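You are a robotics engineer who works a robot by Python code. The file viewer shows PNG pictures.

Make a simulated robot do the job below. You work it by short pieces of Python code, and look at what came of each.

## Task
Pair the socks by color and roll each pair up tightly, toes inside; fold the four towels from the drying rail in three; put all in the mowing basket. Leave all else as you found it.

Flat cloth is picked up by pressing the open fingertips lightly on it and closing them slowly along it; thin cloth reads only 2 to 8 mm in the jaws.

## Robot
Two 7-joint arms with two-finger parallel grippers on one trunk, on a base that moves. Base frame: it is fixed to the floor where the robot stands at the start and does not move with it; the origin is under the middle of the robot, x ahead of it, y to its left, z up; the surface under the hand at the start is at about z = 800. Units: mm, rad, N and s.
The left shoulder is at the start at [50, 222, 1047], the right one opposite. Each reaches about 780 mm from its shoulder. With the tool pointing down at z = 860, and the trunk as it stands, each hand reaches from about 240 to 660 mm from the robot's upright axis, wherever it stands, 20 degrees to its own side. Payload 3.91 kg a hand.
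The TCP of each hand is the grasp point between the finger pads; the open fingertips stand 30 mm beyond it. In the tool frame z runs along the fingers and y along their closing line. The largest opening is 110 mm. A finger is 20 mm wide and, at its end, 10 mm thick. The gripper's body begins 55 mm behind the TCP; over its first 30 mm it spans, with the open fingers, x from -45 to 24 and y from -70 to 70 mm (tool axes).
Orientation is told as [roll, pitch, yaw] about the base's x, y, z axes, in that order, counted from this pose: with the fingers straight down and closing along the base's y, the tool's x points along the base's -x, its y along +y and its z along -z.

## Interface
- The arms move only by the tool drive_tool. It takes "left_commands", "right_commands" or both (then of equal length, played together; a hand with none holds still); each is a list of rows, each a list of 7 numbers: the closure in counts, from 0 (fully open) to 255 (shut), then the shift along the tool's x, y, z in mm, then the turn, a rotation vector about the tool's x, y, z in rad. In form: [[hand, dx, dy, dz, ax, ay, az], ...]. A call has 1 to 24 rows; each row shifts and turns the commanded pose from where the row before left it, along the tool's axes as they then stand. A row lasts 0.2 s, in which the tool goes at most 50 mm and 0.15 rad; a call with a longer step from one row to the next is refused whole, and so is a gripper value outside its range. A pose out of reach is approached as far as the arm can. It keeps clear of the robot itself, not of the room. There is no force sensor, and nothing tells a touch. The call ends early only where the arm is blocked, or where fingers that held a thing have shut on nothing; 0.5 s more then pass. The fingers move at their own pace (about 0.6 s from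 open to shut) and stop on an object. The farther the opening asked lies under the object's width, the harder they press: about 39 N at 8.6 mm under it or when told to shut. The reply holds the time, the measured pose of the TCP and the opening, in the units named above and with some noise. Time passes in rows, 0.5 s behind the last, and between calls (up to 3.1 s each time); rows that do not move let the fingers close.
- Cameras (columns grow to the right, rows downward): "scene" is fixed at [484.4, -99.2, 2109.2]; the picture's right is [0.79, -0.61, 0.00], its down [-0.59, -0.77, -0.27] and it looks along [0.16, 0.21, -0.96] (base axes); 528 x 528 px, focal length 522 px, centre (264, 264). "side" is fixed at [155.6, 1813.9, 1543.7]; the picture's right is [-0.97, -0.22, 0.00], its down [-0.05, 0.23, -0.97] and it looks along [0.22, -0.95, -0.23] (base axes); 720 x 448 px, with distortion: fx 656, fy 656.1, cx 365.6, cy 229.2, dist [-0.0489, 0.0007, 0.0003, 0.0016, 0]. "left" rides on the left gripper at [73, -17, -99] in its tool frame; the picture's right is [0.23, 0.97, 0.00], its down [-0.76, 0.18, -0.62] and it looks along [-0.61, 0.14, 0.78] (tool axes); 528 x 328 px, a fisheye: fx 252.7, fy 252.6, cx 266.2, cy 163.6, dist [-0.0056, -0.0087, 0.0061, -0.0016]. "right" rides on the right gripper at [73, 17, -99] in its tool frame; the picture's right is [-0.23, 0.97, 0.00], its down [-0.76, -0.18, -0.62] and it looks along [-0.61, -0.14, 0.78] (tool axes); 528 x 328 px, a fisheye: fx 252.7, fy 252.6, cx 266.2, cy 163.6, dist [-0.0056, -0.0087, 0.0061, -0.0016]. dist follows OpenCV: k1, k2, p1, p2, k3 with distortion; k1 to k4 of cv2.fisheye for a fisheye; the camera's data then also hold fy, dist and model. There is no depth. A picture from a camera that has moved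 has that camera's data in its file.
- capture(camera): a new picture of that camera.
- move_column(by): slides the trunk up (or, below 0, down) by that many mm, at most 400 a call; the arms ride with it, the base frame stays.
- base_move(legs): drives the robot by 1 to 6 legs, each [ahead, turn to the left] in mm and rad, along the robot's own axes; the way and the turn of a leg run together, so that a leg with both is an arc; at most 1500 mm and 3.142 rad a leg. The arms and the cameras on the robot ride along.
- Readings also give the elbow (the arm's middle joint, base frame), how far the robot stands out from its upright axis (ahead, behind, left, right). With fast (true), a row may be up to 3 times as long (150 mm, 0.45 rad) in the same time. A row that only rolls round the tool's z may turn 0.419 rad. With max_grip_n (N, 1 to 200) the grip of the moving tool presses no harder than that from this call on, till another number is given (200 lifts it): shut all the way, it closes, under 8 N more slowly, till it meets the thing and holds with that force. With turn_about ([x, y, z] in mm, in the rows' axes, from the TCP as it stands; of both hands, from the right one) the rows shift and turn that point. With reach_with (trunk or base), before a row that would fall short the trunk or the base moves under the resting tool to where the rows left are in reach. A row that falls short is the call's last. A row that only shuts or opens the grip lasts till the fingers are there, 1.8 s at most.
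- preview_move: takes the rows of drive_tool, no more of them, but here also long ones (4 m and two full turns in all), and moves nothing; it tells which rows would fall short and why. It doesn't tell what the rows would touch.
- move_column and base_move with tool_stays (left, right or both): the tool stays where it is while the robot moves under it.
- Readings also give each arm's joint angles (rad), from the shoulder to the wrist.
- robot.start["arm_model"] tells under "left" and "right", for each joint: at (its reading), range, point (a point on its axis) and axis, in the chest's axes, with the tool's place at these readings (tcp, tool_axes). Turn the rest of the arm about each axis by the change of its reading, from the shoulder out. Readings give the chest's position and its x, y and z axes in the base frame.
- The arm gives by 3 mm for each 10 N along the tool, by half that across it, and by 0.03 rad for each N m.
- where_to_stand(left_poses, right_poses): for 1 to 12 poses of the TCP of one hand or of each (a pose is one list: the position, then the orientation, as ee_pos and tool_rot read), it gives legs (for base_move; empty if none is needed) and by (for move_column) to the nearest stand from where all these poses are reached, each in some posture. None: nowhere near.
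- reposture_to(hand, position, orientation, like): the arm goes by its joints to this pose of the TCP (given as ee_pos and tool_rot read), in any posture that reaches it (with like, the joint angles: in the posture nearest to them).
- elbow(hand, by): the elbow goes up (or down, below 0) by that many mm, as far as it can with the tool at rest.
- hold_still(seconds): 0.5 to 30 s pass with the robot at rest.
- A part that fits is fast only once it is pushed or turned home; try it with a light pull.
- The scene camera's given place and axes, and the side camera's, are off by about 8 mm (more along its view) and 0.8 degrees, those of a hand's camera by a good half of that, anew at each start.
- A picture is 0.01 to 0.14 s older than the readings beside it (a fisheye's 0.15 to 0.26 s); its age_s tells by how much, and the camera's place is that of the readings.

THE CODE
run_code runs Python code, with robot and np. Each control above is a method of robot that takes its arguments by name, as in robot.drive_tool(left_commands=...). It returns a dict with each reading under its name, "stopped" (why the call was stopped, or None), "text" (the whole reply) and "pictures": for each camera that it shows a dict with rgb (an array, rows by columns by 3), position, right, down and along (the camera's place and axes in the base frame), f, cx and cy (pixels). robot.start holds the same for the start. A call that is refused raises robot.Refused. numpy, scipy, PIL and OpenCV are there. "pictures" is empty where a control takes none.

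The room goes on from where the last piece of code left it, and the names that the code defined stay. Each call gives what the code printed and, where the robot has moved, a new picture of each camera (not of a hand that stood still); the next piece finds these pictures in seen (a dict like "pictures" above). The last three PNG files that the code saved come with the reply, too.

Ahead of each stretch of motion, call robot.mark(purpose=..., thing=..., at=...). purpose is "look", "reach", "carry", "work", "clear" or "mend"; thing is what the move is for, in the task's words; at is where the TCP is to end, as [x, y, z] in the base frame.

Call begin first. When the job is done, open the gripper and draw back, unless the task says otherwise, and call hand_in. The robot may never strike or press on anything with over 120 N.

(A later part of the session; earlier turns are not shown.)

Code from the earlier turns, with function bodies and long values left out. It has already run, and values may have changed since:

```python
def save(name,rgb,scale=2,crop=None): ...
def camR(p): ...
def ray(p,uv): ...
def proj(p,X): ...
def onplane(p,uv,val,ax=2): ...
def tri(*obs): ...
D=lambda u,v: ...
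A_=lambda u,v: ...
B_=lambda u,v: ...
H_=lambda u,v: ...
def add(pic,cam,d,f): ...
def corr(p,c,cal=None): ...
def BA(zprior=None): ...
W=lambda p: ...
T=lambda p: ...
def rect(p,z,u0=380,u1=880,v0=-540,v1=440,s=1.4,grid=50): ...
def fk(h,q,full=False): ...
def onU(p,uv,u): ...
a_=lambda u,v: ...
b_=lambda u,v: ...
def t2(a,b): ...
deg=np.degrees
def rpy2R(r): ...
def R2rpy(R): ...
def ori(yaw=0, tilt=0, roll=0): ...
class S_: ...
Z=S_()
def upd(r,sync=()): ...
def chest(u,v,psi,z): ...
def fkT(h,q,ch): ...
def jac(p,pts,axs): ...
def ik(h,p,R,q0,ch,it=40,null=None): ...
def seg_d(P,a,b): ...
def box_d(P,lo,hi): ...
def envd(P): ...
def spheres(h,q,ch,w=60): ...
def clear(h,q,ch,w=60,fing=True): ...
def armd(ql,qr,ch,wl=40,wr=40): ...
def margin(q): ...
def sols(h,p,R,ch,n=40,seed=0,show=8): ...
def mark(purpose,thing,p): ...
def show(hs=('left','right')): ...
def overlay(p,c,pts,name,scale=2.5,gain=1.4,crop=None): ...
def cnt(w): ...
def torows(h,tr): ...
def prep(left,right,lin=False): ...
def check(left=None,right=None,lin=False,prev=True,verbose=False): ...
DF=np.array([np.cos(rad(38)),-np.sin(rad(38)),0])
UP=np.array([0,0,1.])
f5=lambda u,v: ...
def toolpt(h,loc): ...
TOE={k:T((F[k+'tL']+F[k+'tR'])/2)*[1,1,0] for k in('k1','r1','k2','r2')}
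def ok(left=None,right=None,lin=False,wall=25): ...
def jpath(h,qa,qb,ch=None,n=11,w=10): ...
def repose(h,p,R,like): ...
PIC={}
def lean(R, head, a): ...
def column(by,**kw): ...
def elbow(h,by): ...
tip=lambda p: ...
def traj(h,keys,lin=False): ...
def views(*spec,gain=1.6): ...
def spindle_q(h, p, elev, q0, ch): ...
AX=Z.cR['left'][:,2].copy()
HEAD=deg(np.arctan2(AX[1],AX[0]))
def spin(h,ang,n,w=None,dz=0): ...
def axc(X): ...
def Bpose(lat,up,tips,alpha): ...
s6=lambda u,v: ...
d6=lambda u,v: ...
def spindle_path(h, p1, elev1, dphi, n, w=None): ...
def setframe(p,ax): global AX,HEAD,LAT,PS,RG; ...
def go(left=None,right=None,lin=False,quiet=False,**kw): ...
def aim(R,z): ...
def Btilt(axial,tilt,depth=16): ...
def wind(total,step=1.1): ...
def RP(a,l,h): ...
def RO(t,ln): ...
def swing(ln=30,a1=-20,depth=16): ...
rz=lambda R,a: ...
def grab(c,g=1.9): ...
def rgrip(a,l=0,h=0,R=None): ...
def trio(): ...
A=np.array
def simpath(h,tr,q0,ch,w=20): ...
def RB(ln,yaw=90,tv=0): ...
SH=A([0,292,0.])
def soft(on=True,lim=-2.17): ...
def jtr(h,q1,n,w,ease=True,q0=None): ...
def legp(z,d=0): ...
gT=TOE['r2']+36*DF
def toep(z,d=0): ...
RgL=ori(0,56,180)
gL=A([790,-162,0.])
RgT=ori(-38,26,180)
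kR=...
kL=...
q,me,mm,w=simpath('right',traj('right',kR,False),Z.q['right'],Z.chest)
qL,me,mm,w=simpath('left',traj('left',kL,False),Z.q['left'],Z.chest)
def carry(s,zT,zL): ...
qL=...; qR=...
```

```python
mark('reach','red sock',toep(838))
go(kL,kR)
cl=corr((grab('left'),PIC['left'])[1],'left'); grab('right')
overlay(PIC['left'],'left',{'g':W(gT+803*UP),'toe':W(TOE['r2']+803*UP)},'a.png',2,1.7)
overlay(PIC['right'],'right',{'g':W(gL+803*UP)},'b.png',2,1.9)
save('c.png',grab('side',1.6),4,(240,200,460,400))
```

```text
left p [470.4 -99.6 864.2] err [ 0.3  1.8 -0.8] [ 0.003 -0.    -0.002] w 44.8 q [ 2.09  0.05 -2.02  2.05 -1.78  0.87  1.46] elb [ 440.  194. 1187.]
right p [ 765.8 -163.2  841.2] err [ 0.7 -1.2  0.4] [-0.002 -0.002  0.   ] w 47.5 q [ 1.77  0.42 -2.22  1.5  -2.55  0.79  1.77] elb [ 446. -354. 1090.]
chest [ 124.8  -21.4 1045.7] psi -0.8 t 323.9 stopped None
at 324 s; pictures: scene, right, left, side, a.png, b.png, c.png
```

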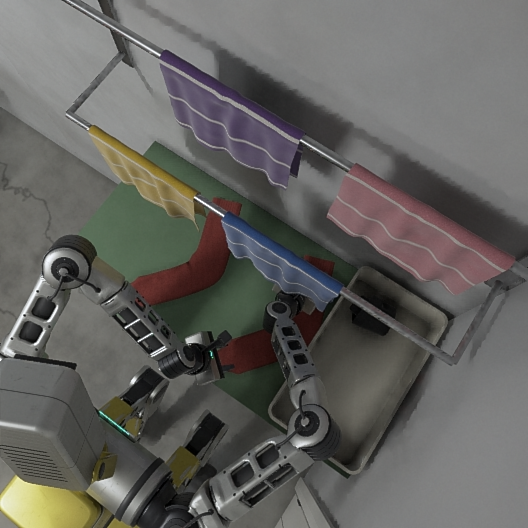

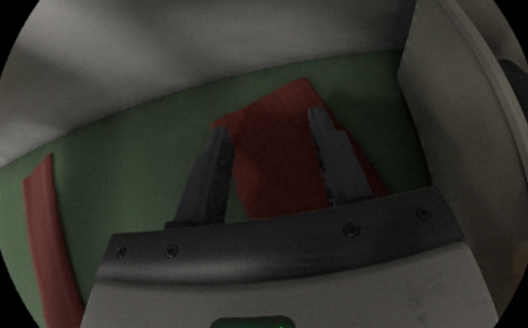

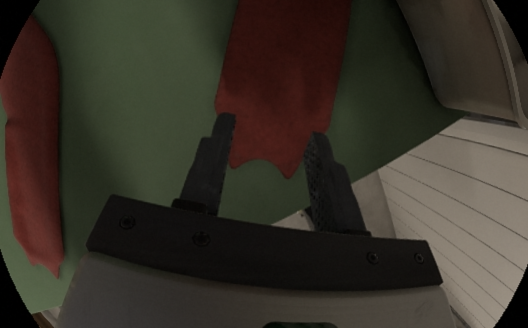

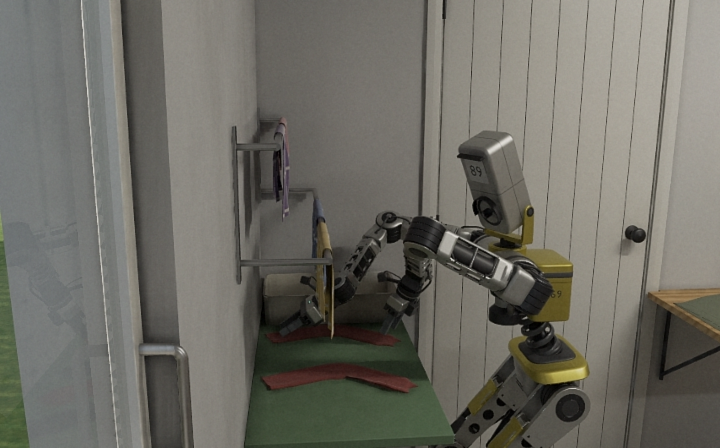

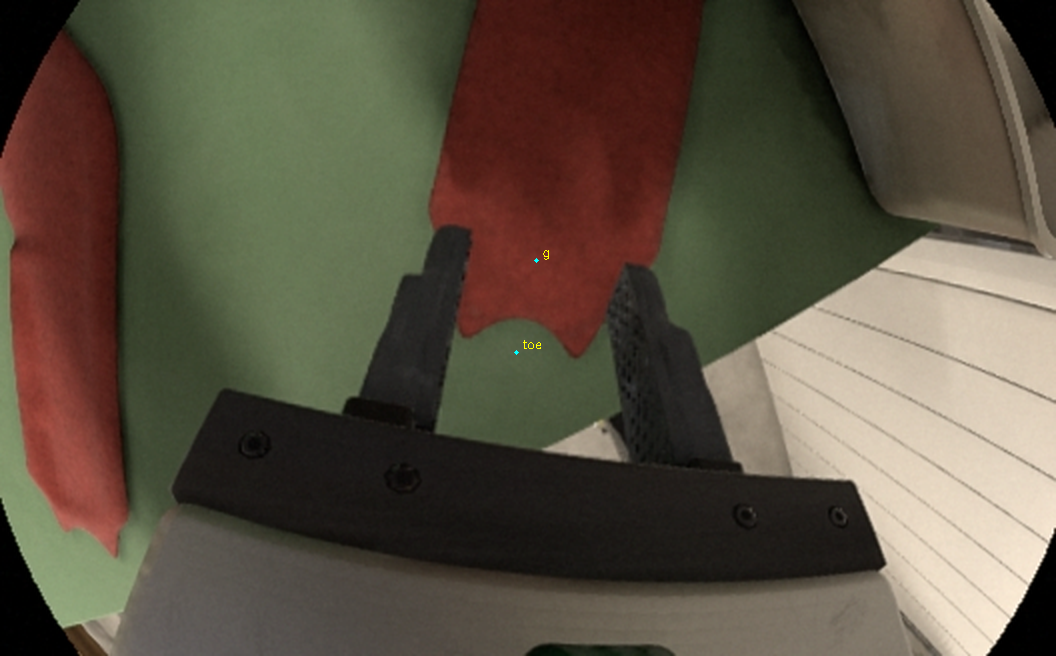

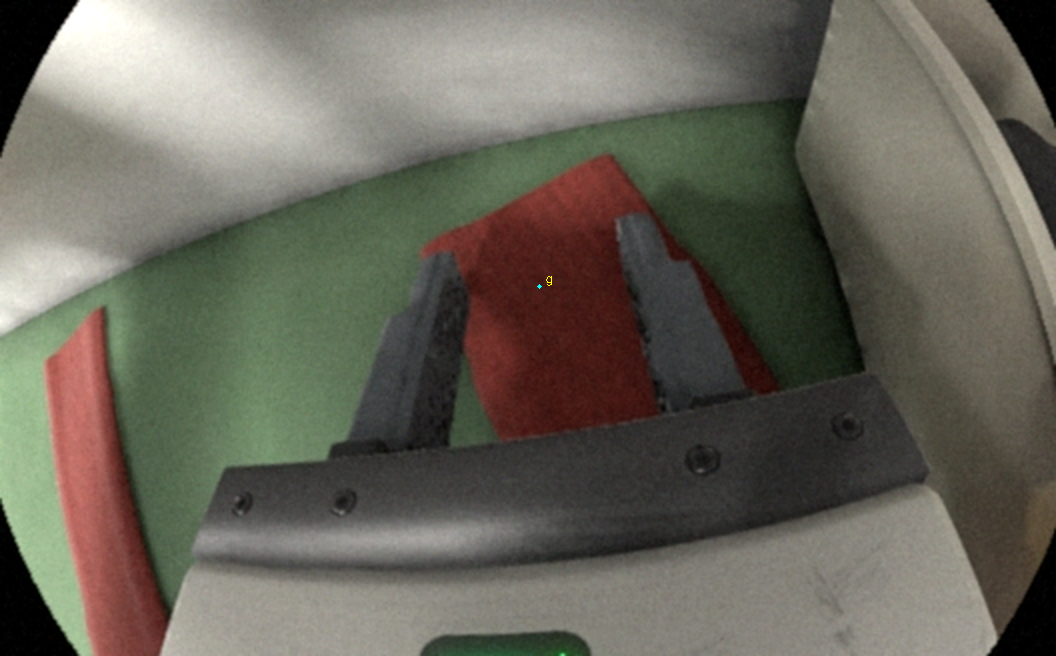

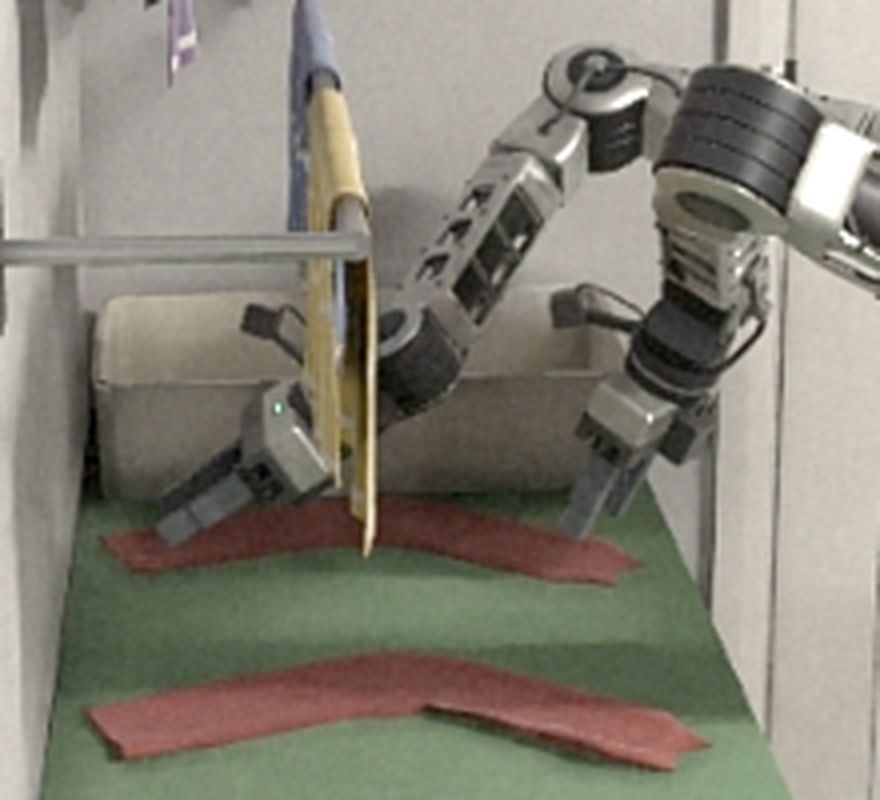

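```python
gT=TOE['r2']+43*DF+A([1,0,0]); gL=A([787,-163,0.])
go([(4,toep(804.5),RgT,44),(5,None,None,44)],[(4,legp(807.5),RgL,44),(5,None,None,44)])
eL=Z.p['left'][2]-Z.cp['left'][2]; eR=Z.p['right'][2]-Z.cp['right'][2]
if eL>.6 and eR>.8 and max(eL,eR)<5:
    go([(7,None,None,0),(8,None,None,0)],[(7,None,None,0),(8,None,None,0)],lin=True,max_grip_n=200)
save('a.png',grab('left'),2); save('b.png',grab('right',1.9),2)
```

```text
left p [ 476.9 -104.6  833.2] err [0.3 1.1 1.7] [ 0.002 -0.005 -0.001] w 42.2 q [ 2.03  0.   -2.09  2.01 -1.88  0.84  1.52] elb [ 450.  180. 1168.]
right p [ 763.3 -164.1  827.1] err [ 1.2 -1.1  2.8] [-0.003 -0.006 -0.001] w 41.4 q [ 1.73  0.42 -2.21  1.5  -2.61  0.8   1.8 ] elb [ 447. -354. 1079.]
chest [ 124.1  -21.2 1046.3] psi -0.8 t 325.7 stopped None
left p [ 477.1 -104.5  833.3] err [0.4 1.2 1.8] [-0.001 -0.004  0.002] w 3.0 q [ 2.02  0.01 -2.09  2.01 -1.88  0.84  1.52] elb [ 450.  181. 1168.]
right p [ 763.  -163.8  827.2] err [ 0.8 -0.8  2.9] [-0.001 -0.006 -0.003] w 3.4 q [ 1.73  0.42 -2.2   1.5  -2.61  0.8   1.8 ] elb [ 446. -355. 1079.]
chest [ 124.2  -21.3 1046.3] psi -0.8 t 329.1 stopped None
at 329 s; pictures: scene, right, left, side, a.png, b.png
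```

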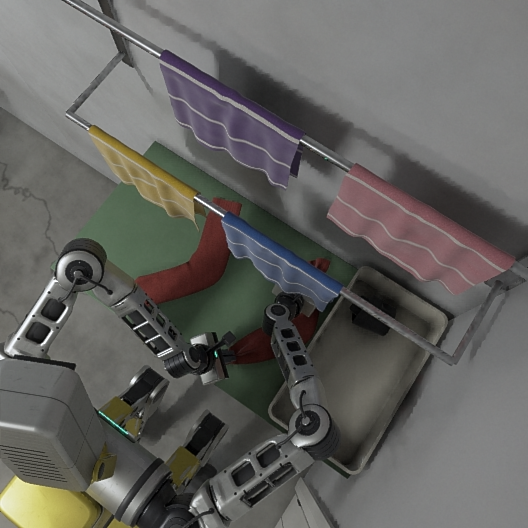

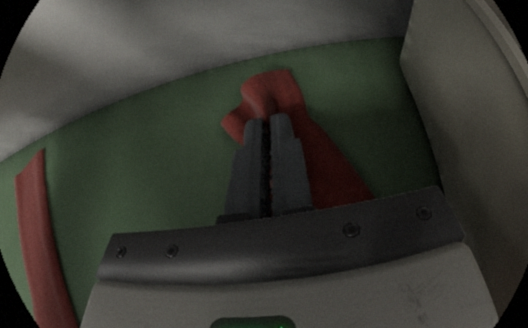

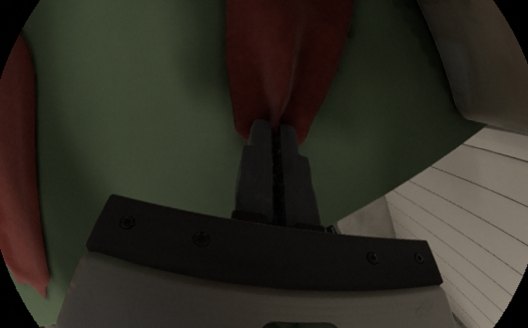

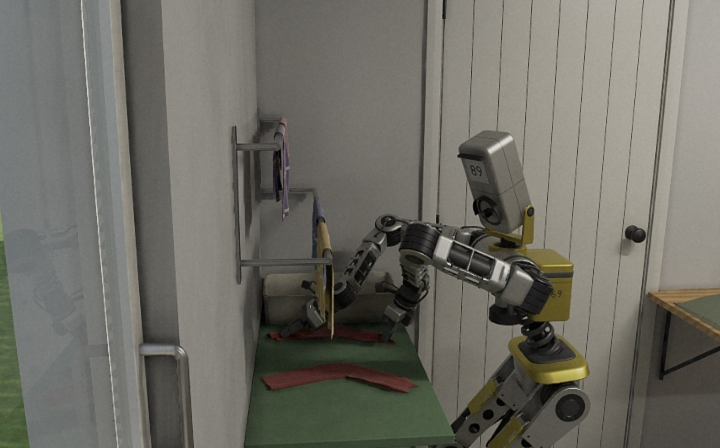

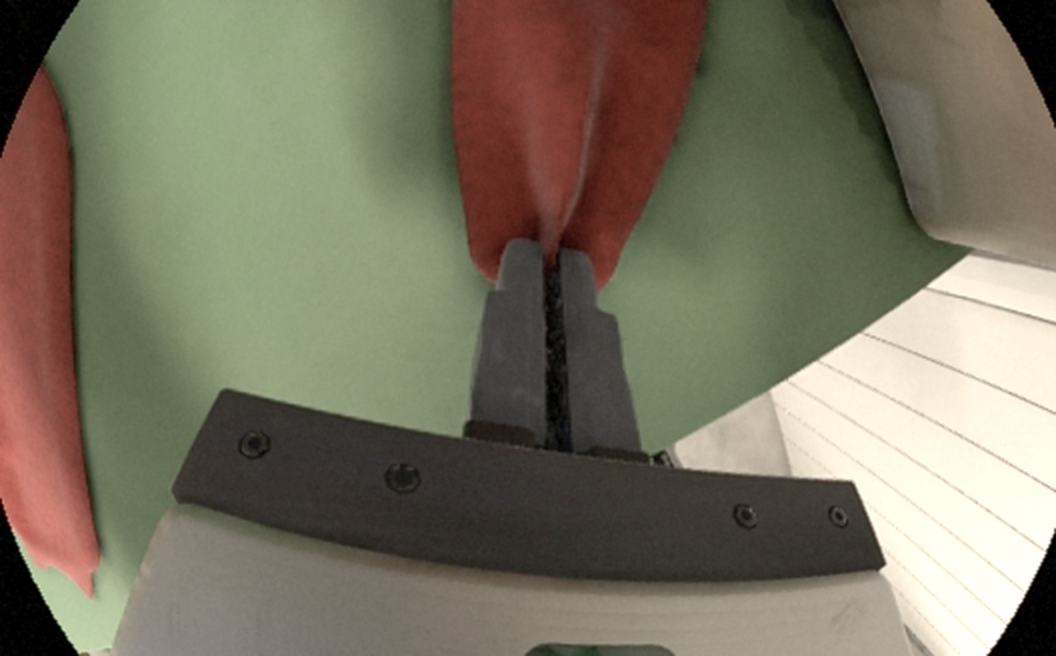

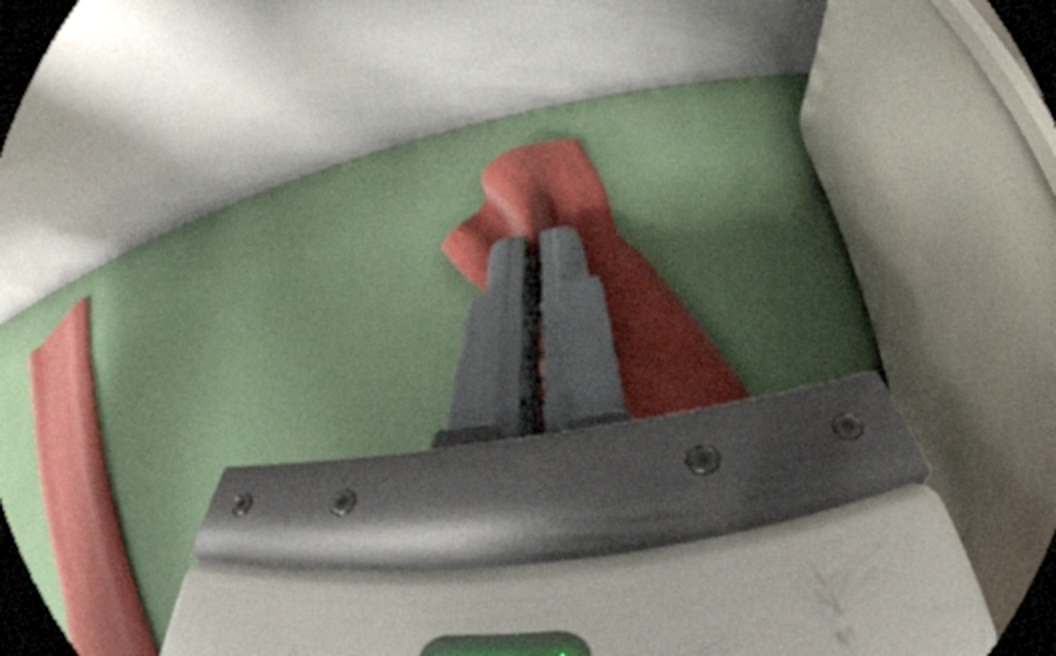

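```python
SH=A([4,292,0.])
ss=[0,.01,.04,.11,.21,.33,.46,.59,.71,.81,.89,.94,.965]
zT=[822,845,862,872,876,878,878,878,878,875,868,858,850]
zL=[818,830,838,842,843,843,843,843,843,843,842,840,838]
cc=[carry(s,a,b) for s,a,b in zip(ss,zT,zL)]
kL=[(*c[0],0) for c in cc]; kR=[(*c[1],0) for c in cc]
ok(kL,kR)
mark('carry','red sock',kL[-1][0])
go(kL,kR)
save('a.png',grab('left'),2); save('b.png',grab('scene',1.5),4,(90,170,300,380)); save('c.png',grab('side',1.6),4,(240,240,460,420))
```

```text
left n 13 step 37 mm 0.041 rad ikerr 0.0 marg 0.25 q [ 2.25  0.95 -2.27  2.25 -1.41  1.12  0.51] elb [ 333.  430. 1154.] {'table': (19, 1)}
right n 13 step 37 mm 0.036 rad ikerr 0.0 marg 0.13 q [ 1.62 -0.27 -2.08  0.84 -2.22  0.7   1.41] elb [ 455. -152. 1052.] {'table': (12, 1), 'basket': (27, 1), 'yellow': (1, 11), 'blue': (-6, 4)}
arm-arm 38
every row is in reach
left p [487.7 172.  881.1] err [0.4 1.3 1.4] [ 0.007 -0.002  0.002] w 3.0 q [ 2.18  0.98 -2.17  2.25 -1.45  1.18  0.52] elb [ 335.  436. 1139.]
right p [767.4 111.6 854.3] err [ 0.5 -0.6 -0.5] [-0.001  0.    -0.004] w 3.4 q [ 1.62 -0.27 -2.08  0.84 -2.22  0.7   1.41] elb [ 455. -152. 1051.]
chest [ 124.7  -21.5 1046.7] psi -0.8 t 332.2 stopped None
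at 333 s; pictures: scene, right, left, side, a.png, b.png, c.png
```

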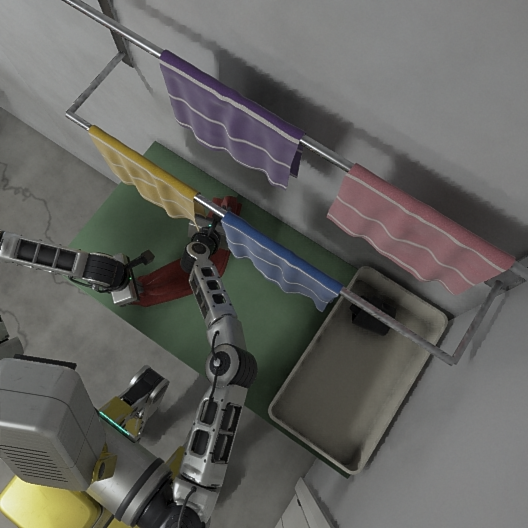

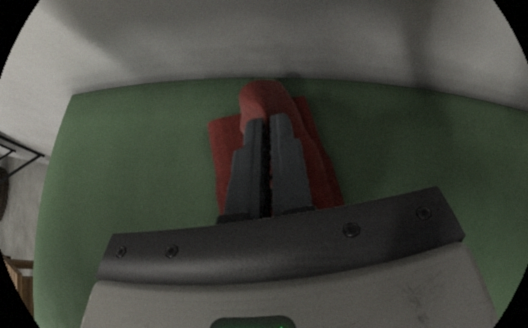

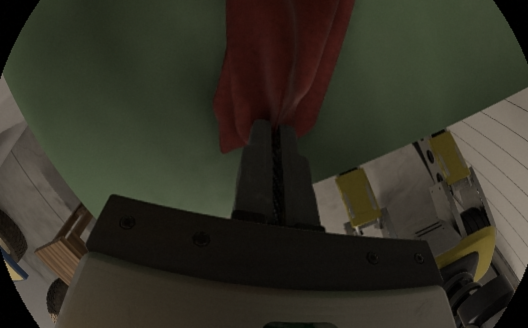

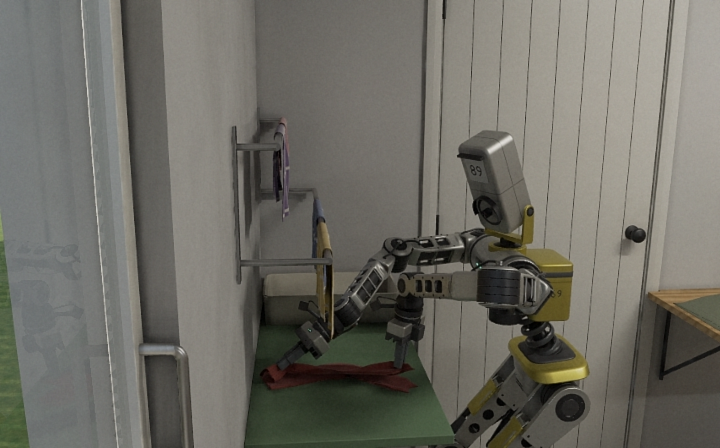

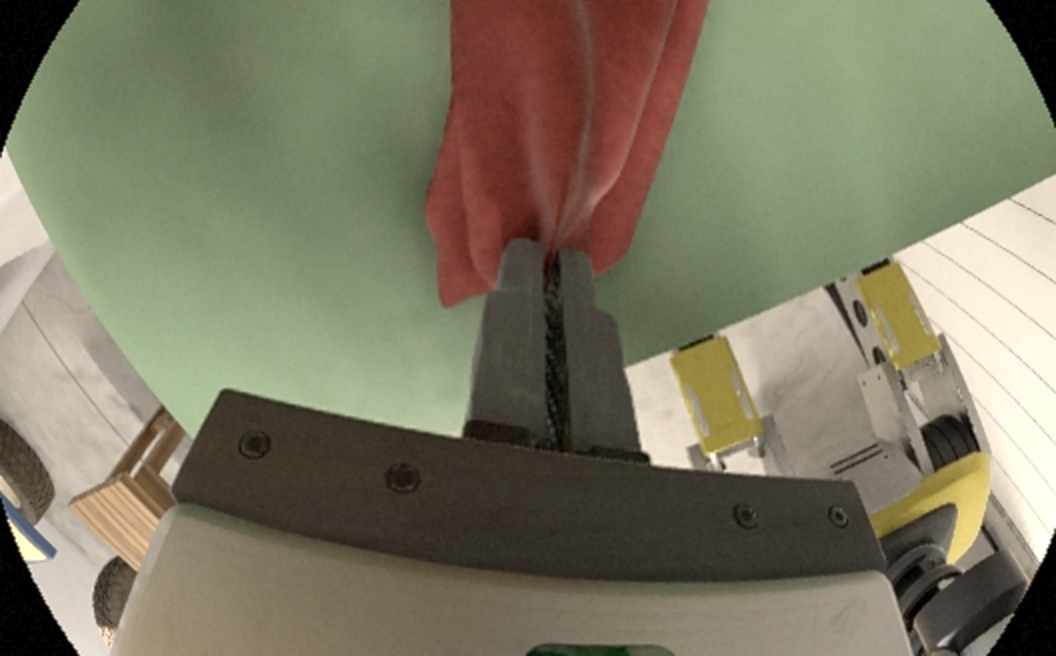

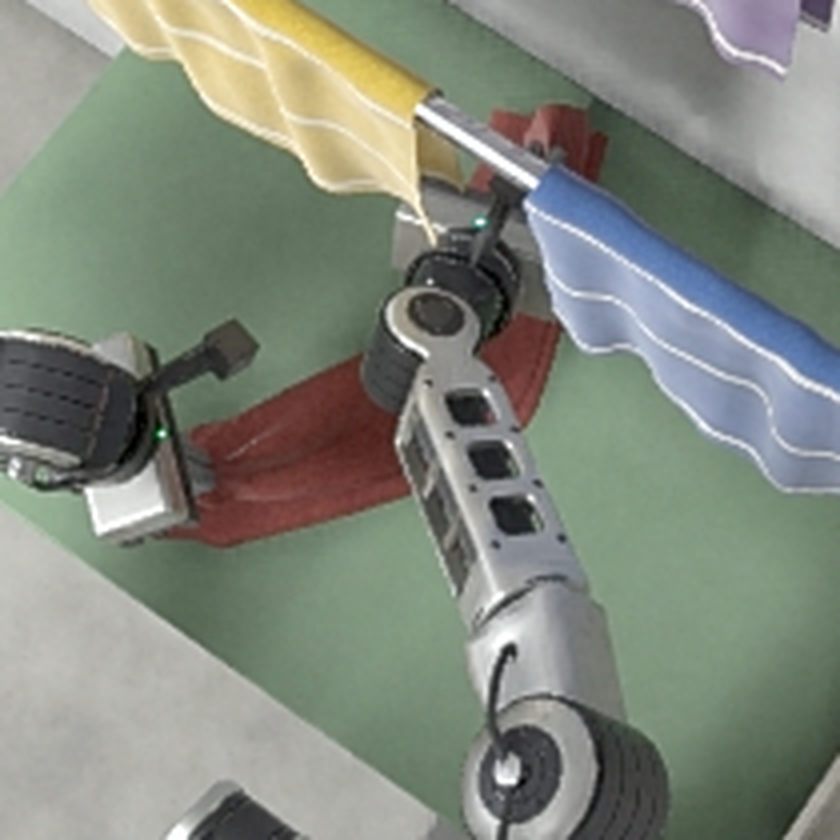

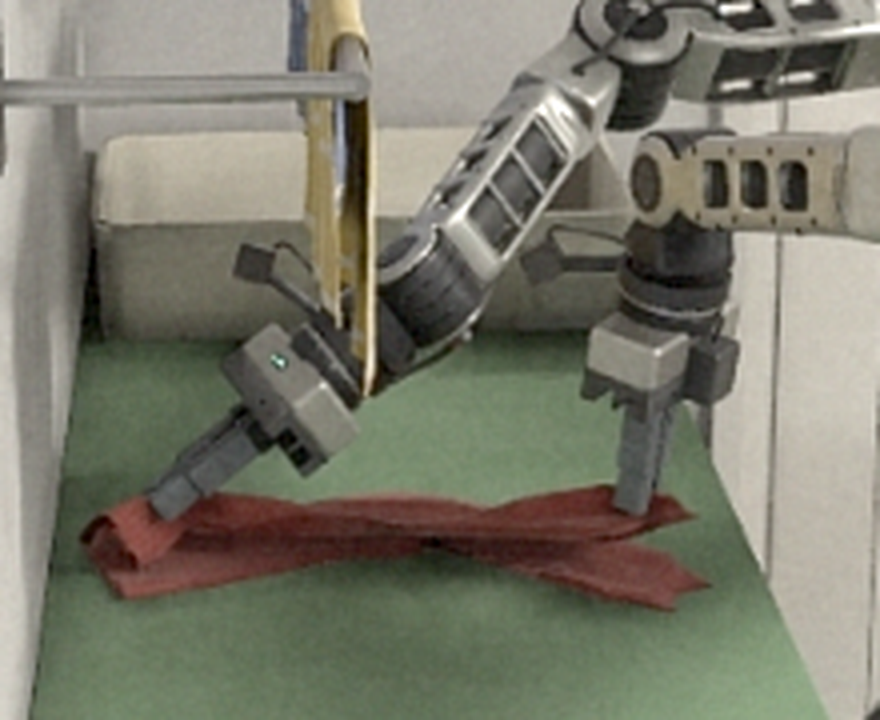

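```python
cl=corr(PIC['left'],'left')
F=[T(onplane(cl,[[px[0]/2,px[1]/2]],803)[0]) for px in ((445,305),(425,210),(632,255))]
print([f.round(1) for f in F])
mid=(F[1]+F[2])/2; NF=np.cross(UP,DF)
print('shoulder mid along/across from TOE r1',(mid-TOE['r1'])@DF,(mid-TOE['r1'])@NF,'spike',(F[0]-TOE['r1'])@DF,(F[0]-TOE['r1'])@NF,'pinch',(gT+SH-TOE['r1'])@DF,(gT+SH-TOE['r1'])@NF)
```

```text
[array([474.8, 219.7, 803. ]), array([515.2, 206.4, 803. ]), array([462.1, 139.4, 803. ])]
shoulder mid along/across from TOE r1 48.84472216274729 -2.8345371550313003 spike 9.079943268173425 25.477676888590153 pinch 47.39336660113269 2.792088535626868
at 333 s; pictures: none, as the robot has not moved
```

```python
SH=A([1,287,0.])
def c2(s,a,b,w): c=carry(s,a,b); return (*c[0],w),(*c[1],w)
cc=[c2(.995,830,828,0),c2(1,812,817,0),c2(1,806,812,0),c2(1,806,812,10),c2(1,806,812,21),c2(1,806,812,32),c2(1,806,812,40),c2(1,806,812,40),c2(1,818,820,44),c2(1,845,826,44)]
kL=[c[0] for c in cc]; kR=[c[1] for c in cc]
ok(kL,kR); go(kL,kR)
for P in ([520,330,1160],[500,330,1120],[497,40,1160],[505,20,1160],[497,40,1116]):
    x,e=spindle_q('left',A(P,float),0,[2.2,1.2,-2,2.35],Z.chest); p,R,pts,_=fkT('left',np.r_[x,0,0,0],Z.chest)
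    print(P,x.round(2),round(e,3),'head',round(deg(np.arctan2(R[1,2],R[0,2]))),'elb',pts[3].round())
save('a.png',grab('left'),2); save('b.png',grab('scene',1.5),4,(90,170,300,380)); save('c.png',grab('side',1.6),4,(240,240,460,420))
```

```text
left n 10 step 27 mm 0.009 rad ikerr 0.0 marg 0.25 q [ 2.17  1.   -2.19  2.26 -1.46  1.18  0.51] elb [ 333.  439. 1136.] {'table': (5, 3)}
right n 10 step 11 mm 0.008 rad ikerr 0.1 marg 0.11 q [ 1.6  -0.29 -2.09  0.83 -2.24  0.69  1.42] elb [ 454. -148. 1044.] {'table': (6, 8), 'yellow': (5, 1)}
arm-arm 33
every row is in reach
left p [485.  176.8 876.1] err [0.3 1.  1.4] [ 0.004 -0.003 -0.001] w 44.1 q [ 2.1   1.02 -2.1   2.26 -1.48  1.23  0.52] elb [ 333.  442. 1124.]
right p [764.7 116.3 842.3] err [ 0.6 -0.8 -0.5] [-0.     0.    -0.002] w 43.7 q [ 1.59 -0.28 -2.09  0.83 -2.25  0.69  1.42] elb [ 454. -149. 1043.]
chest [ 124.7  -21.5 1046.2] psi -0.8 t 340.1 stopped None
[520, 330, 1160] [ 0.96  2.19 -0.72  2.32] 0.0 head -17 elb [  58.  452. 1151.]
[500, 330, 1120] [ 1.2   2.19 -1.02  2.42] 0.0 head -17 elb [  38.  455. 1114.]
[497, 40, 1160] [ 2.49  1.15 -2.1   2.35] 0.0 head -64 elb [ 273.  463. 1151.]
[505, 20, 1160] [ 2.35  1.08 -1.97  2.3 ] 0.0 head -67 elb [ 299.  452. 1151.]
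[497, 40, 1116] [ 2.17  1.21 -1.92  2.39] 0.0 head -66 elb [ 287.  470. 1110.]
at 340 s; pictures: scene, right, left, side, a.png, b.png, c.png
```

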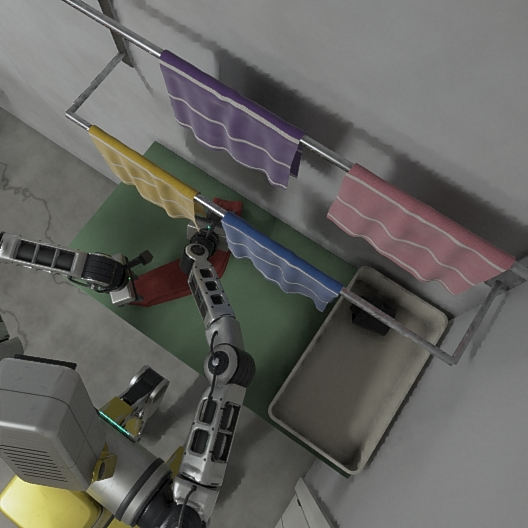

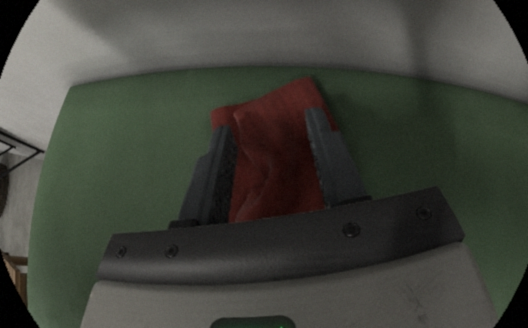

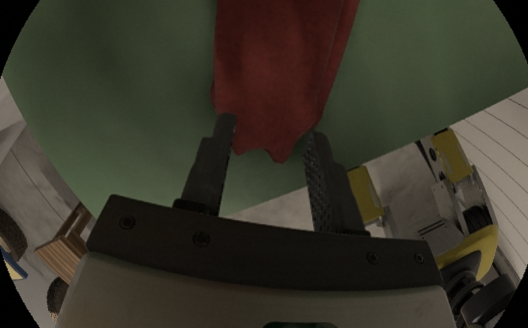

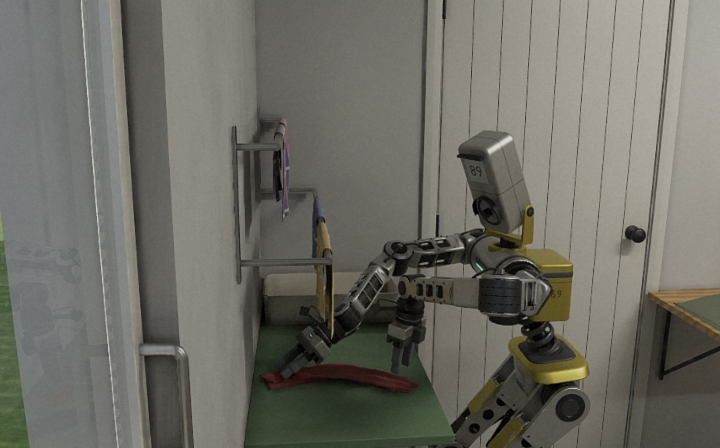

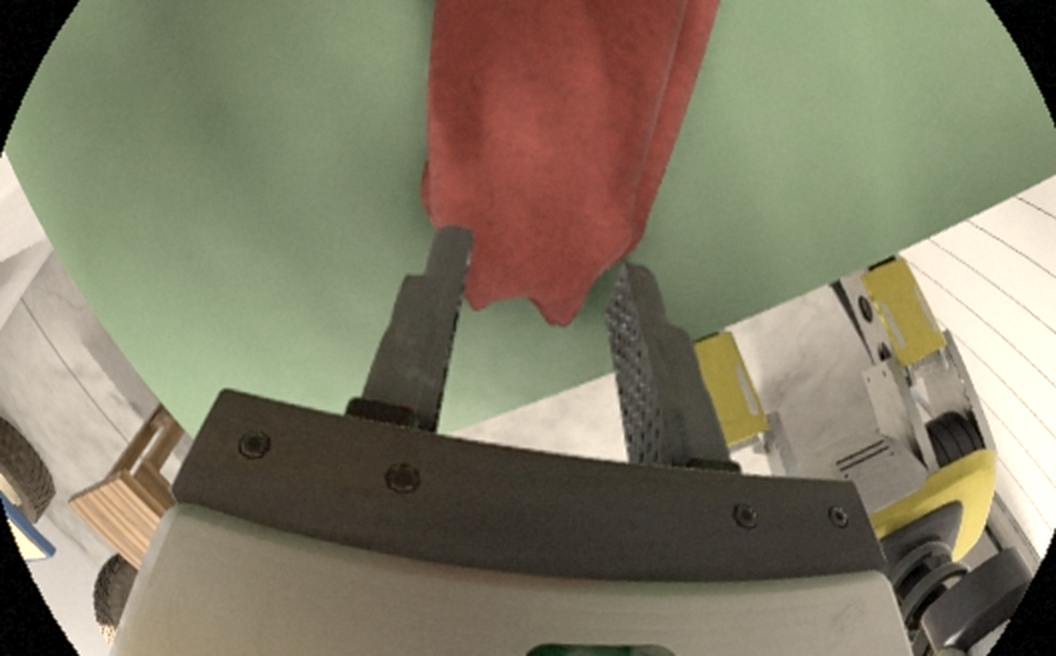

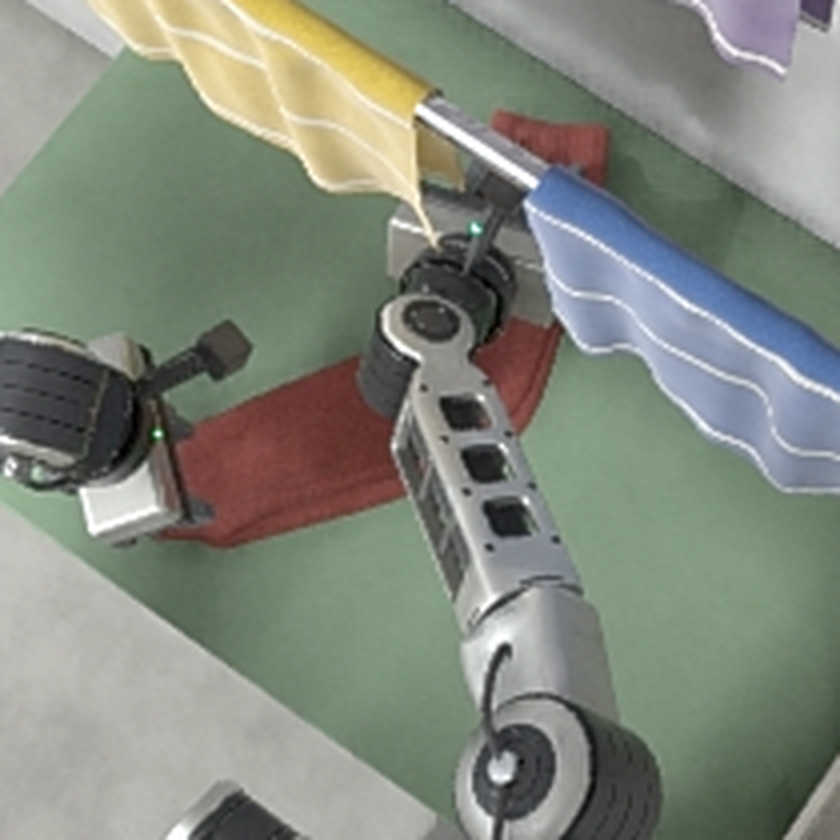

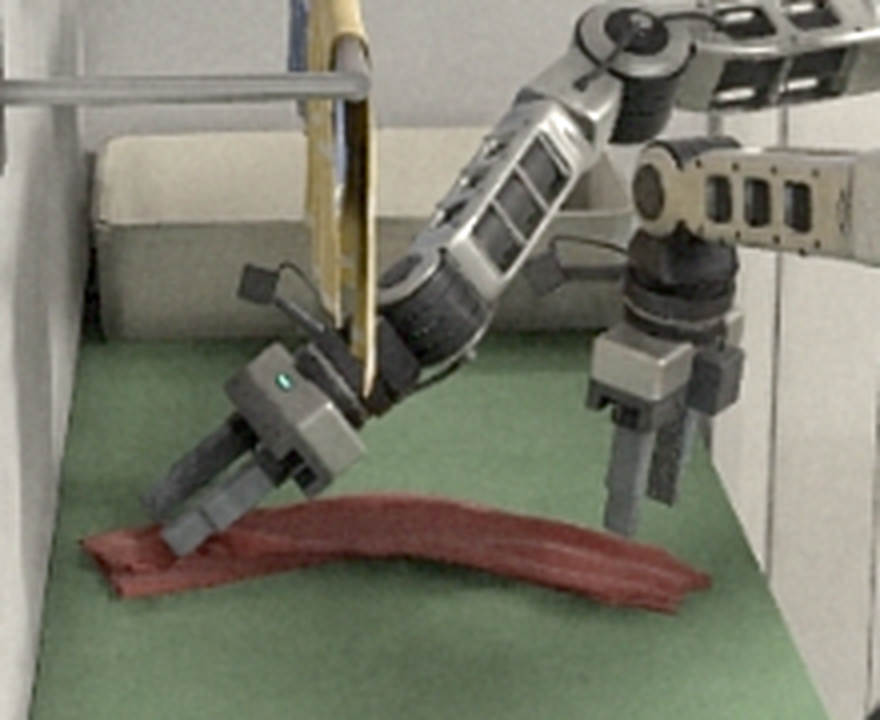

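```python
cl=corr(PIC['left'],'left')
F=[T(onplane(cl,[[px[0]/2,px[1]/2]],806)[0]) for px in ((478,308),(562,323),(425,205),(635,245))]
print([((f-TOE['r1'])@DF).round() for f in F],[((f-TOE['r1'])@NF).round() for f in F])
gb=TOE['r1']+49*DF-3*NF; Rp=ori(52,0,180)
qp,e=ik('right',gb+833*UP,Rp,[1.8,0,-2,1.3,-1.5,1.4,.5],Z.chest); print('pinch q',qp.round(2),round(e,1),fkT('right',qp,Z.chest)[2][3].round())
for P in ([600,215,1160],[590,240,1160],[605,260,1160],[605,290,1160],[570,200,1160]):
    x,e=spindle_q('left',A(P,float),0,[2.2,1.2,-2,2.35],Z.chest); q=np.r_[x,2.6,0,2.6]; p,R,pts,_=fkT('left',q,Z.chest)
    print(P,x.round(2),round(e,3),'head',round(deg(np.arctan2(R[1,2],R[0,2]))),'elb',pts[3].round(),'arm',round(armd(q,qp,Z.chest)),round(armd(np.r_[x,1,0,1],qp,Z.chest)),{k:round(v) for k,v in clear('left',q,Z.chest,44).items() if v<40})
for P,ln in (([545,-75,1212],0),([545,-75,1212],12),([505,15,1212],0),([505,15,1212],12)):
    R=lean(ori(113,0,0),23,ln); q,e=ik('right',A(P,float),R,[2.5,-.1,-2.2,1,-.3,1.7,2.],Z.chest); print(P,ln,q.round(2),round(e,1))
```

```text
[np.float64(9.0), np.float64(10.0), np.float64(48.0), np.float64(50.0)] [np.float64(13.0), np.float64(-22.0), np.float64(41.0), np.float64(-41.0)]
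pinch q [ 1.49 -0.31 -1.53  1.11 -1.69  1.58  0.67] 83.7 [ 449. -138. 1024.]
[600, 215, 1160] [ 3.15  1.22 -2.92  2.14] 0.0 head -36 elb [ 201.  478. 1152.] arm 64 61 {'rail': 33, 'yellow': 19}
[590, 240, 1160] [ 3.39  1.21 -3.16  2.17] 0.0 head -32 elb [ 176.  479. 1152.] arm 77 80 {'yellow': 29}
[605, 260, 1160] [ 3.35  1.21 -3.15  2.11] 0.0 head -29 elb [ 180.  479. 1152.] arm 87 92 {'rail': 30, 'yellow': 15}
[605, 290, 1160] [ 3.48  1.2  -3.29  2.09] 0.0 head -25 elb [ 165.  479. 1152.] arm 105 113 {'rail': 30, 'yellow': 16}
[570, 200, 1160] [ 3.33  1.22 -3.06  2.24] 0.0 head -38 elb [ 182.  479. 1151.] arm 62 58 {}
[545, -75, 1212] 0 [ 2.63  0.02 -2.25  0.92 -0.43  1.87  1.84] 0.0
[545, -75, 1212] 12 [ 2.75  0.13 -2.25  1.17 -0.46  1.6   1.89] 0.0
[505, 15, 1212] 0 [ 2.65 -0.17 -2.17  0.83 -0.33  1.88  2.  ] 0.0
[505, 15, 1212] 12 [ 2.78 -0.06 -2.16  1.09 -0.37  1.59  2.04] 0.0
at 340 s; pictures: none, as the robot has not moved
```

```python
Rp=ori(52,14,180)
def tp(z): return gb+z*UP-30*Rp[:,2]
kL=[(3,A([490,215,912.]),None,50),(9,A([515,365,925.]),ori(-30,12,180),60)]
kR=[(5,A([680,88,846.]),ori(16,56,180),48),(9,A([590,100,878.]),ori(26,43,180),52),(16,tp(842),Rp,54)]
ok(kL,kR)
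mark('reach','red socks',tp(842))
go(kL,kR)
grab('right'); overlay(PIC['right'],'right',{'g':W(gb+806*UP),'a':W(gb+32*DF+806*UP),'b':W(gb-32*DF+806*UP)},'a.png',2,1.6)
```

```text
left n 16 step 30 mm 0.026 rad ikerr 0.0 marg 0.26 q [ 2.28  1.5  -2.09  1.96 -1.44  1.52 -0.06] elb [ 218.  495. 1064.] {}
right n 16 step 26 mm 0.097 rad ikerr 0.0 marg 0.13 q [ 1.86 -0.27 -1.8   1.42 -1.41  1.13  0.75] elb [ 445. -150. 1121.] {'table': (20, 1), 'yellow': (-8, 2)}
arm-arm 49
every row is in reach
left p [515.2 366.  927.1] err [0.2 1.  2.1] [ 0.008 -0.006 -0.005] w 60.0 q [ 2.25  1.5  -2.05  1.96 -1.45  1.53 -0.06] elb [ 218.  495. 1063.]
right p [484.7 166.  871.2] err [ 0.5 -0.9  0.1] [-0.006 -0.002  0.005] w 52.8 q [ 1.83 -0.26 -1.78  1.42 -1.45  1.17  0.75] elb [ 447. -152. 1113.]
chest [ 124.6  -21.4 1045.6] psi -0.8 t 343.6 stopped None
at 344 s; pictures: scene, right, left, side, a.png
```

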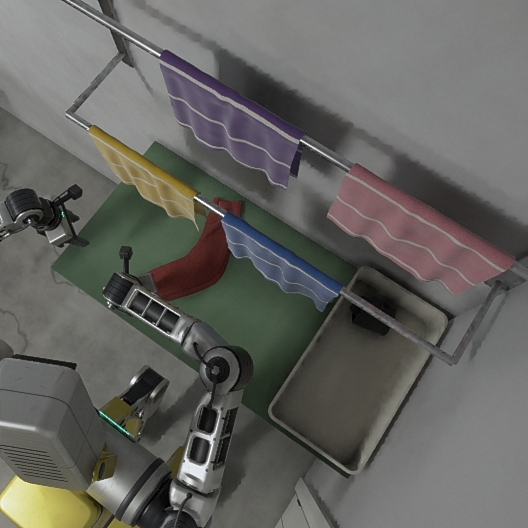

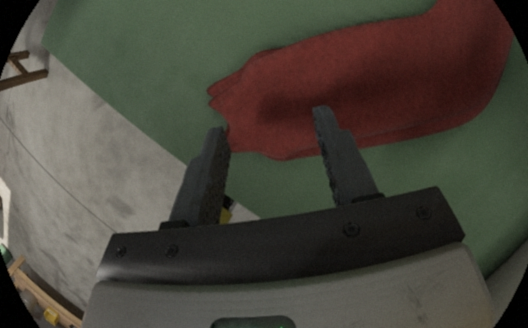

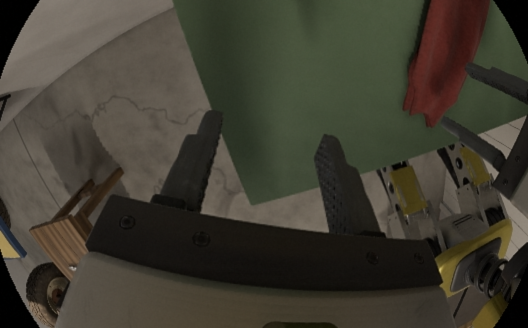

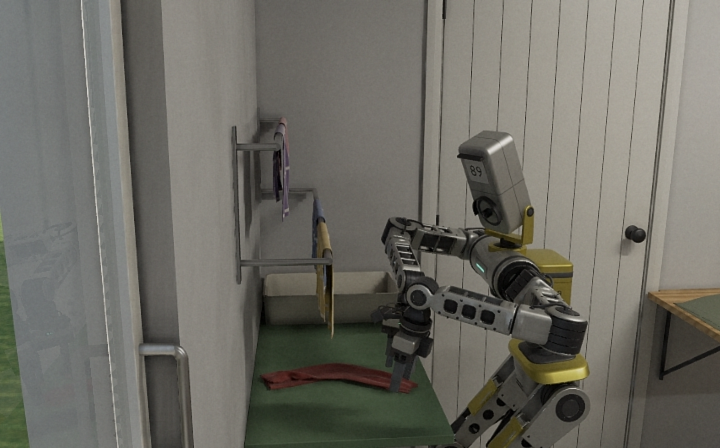

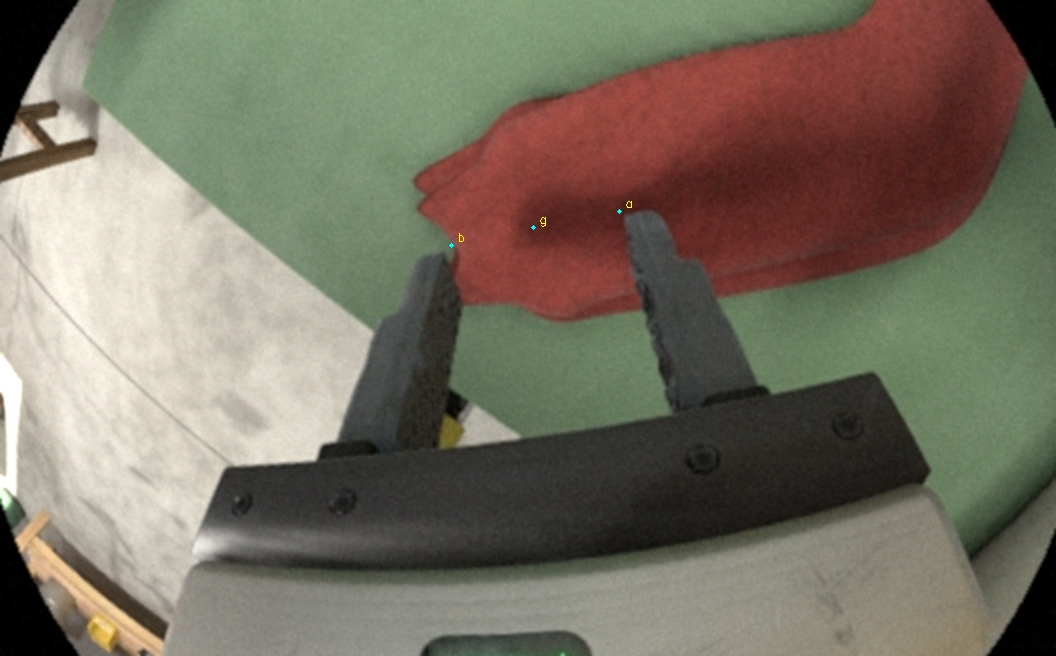

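```python
gb=gb+7*DF+1*NF
go(None,[(4,tp(804.3),Rp,51),(5,None,None,51)])
if .8<Z.p['right'][2]-Z.cp['right'][2]<5:
    go(None,[(8,None,None,0),(9,None,None,0)],lin=True)
save('a.png',grab('right',1.5),2); save('b.png',grab('left',1.7),4,(330,0,528,170))
```

```text
right p [490.9 162.7 835.2] err [ 0.6 -0.8  1.8] [-0.003 -0.004  0.001] w 49.8 q [ 1.76 -0.26 -1.84  1.41 -1.5   1.11  0.75] elb [ 451. -152. 1094.]
chest [ 124.5  -21.6 1045.7] psi -0.8 t 345.0 stopped None
right p [491.3 162.6 835.3] err [ 1.  -0.8  1.9] [-0.002 -0.005  0.003] w 8.0 q [ 1.76 -0.26 -1.84  1.41 -1.5   1.11  0.75] elb [ 451. -152. 1094.]
chest [ 124.5  -21.5 1045.6] psi -0.8 t 353.3 stopped None
at 353 s; pictures: scene, right, side, a.png, b.png
```

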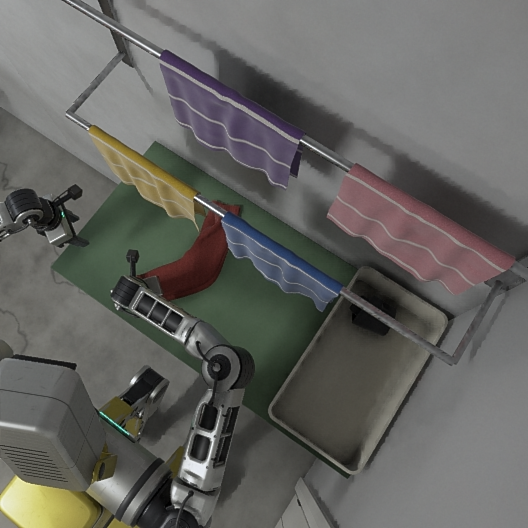

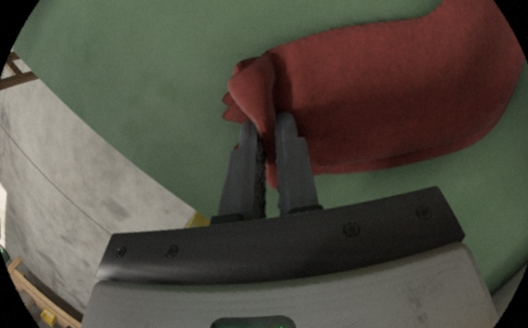

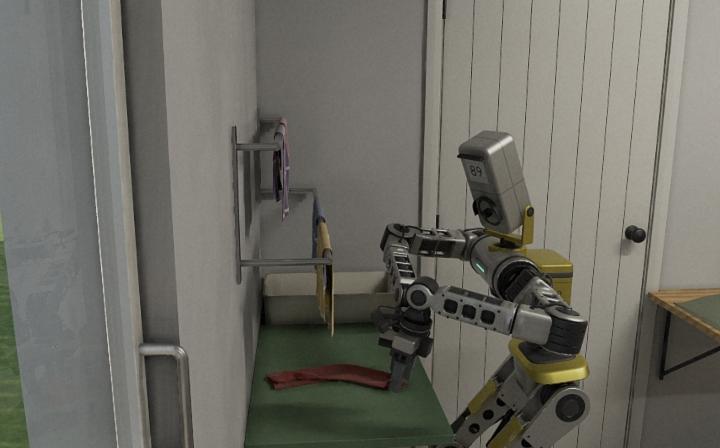

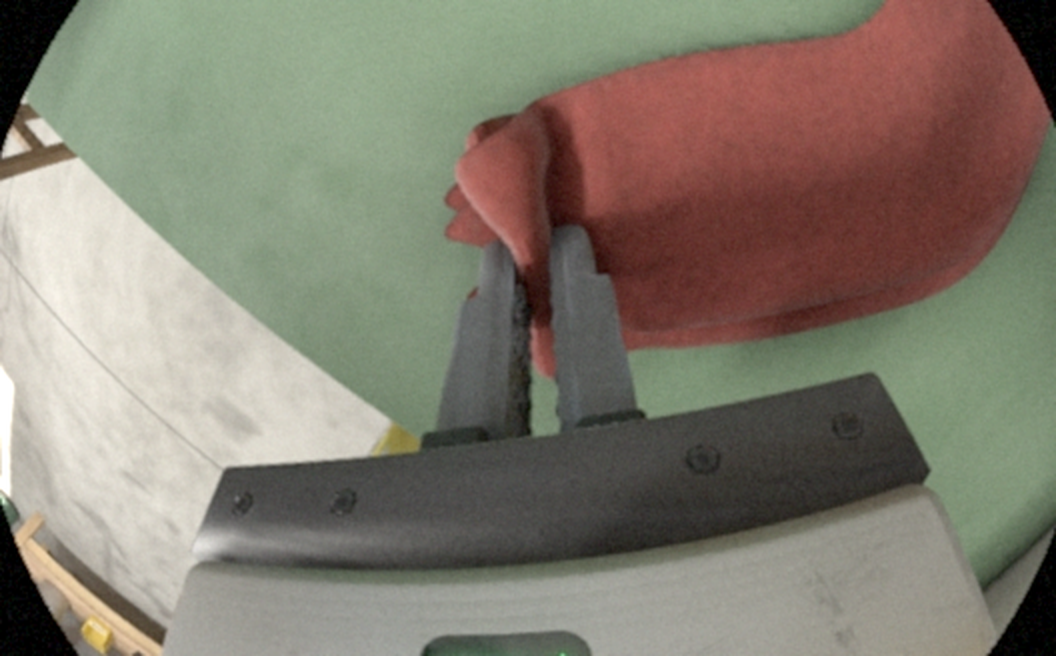

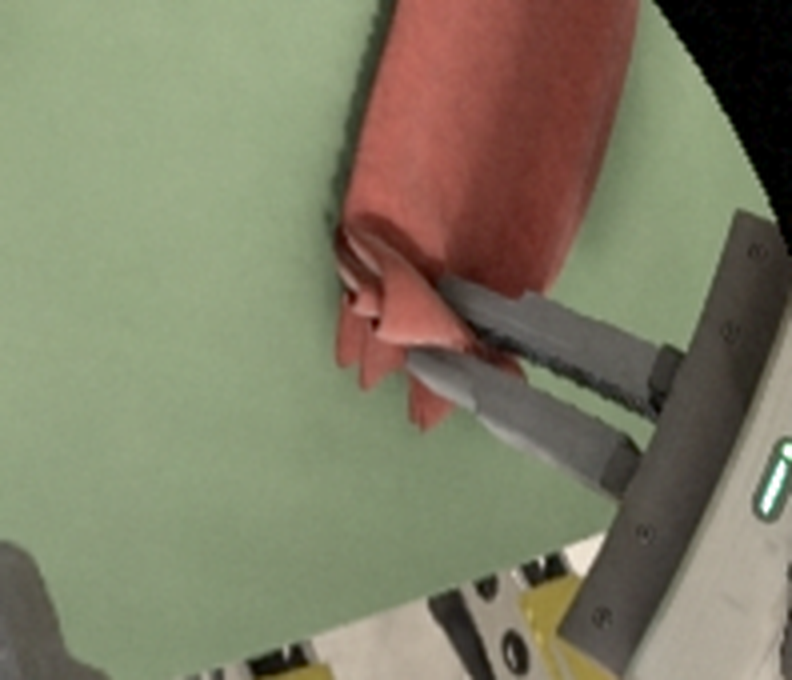

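```python
P=A([502,28,1140.]); x,e=spindle_q('left',P,0,[2.2,1.2,-2,2.35],Z.chest)
R1=fkT('left',np.r_[x,-1.2,0,-.05],Z.chest)[1]; setframe(P,R1[:,2]); print(x.round(2),HEAD)
Rh=ori(HEAD,14,180); pb=RP(-10,0,22)-30*Rh[:,2]
kR=[(2,Z.cp['right']+A([2,-2,32.]),Rp,0),(7,A([528,100,1030.]),ori(52,14,180),0),(12,A([545,25,1180.]),ori(42,14,180),0),(19,A([548,-45,1195.]),ori(-12,14,180),0),(27,pb+105*AX,Rh,0)]
kL=[(7,A([512,345,950.]),ori(-32,20,180),60),(13,A([520,215,1060.]),ori(-46,58,180),66),(20,P,R1,72)]
trL=traj('left',kL,False); trR=traj('right',kR,False)
check(trL,trR)
```

```text
[ 2.27  1.13 -1.94  2.34] -66.7133261139375
left n 27 step 35 mm 0.118 rad ikerr 0.1 marg 0.16 q [ 2.27  1.13 -1.94  2.34 -1.31 -0.    0.06] elb [ 296.  460. 1132.] {}
right n 27 step 42 mm 0.135 rad ikerr 0.0 marg 0.02 q [ 2.47  0.07 -1.87  1.03 -0.92  1.99  2.03] elb [ 361. -249. 1276.] {'table': (16, 1)}
arm-arm 61
every row is in reach
at 353 s; pictures: scene, side
```

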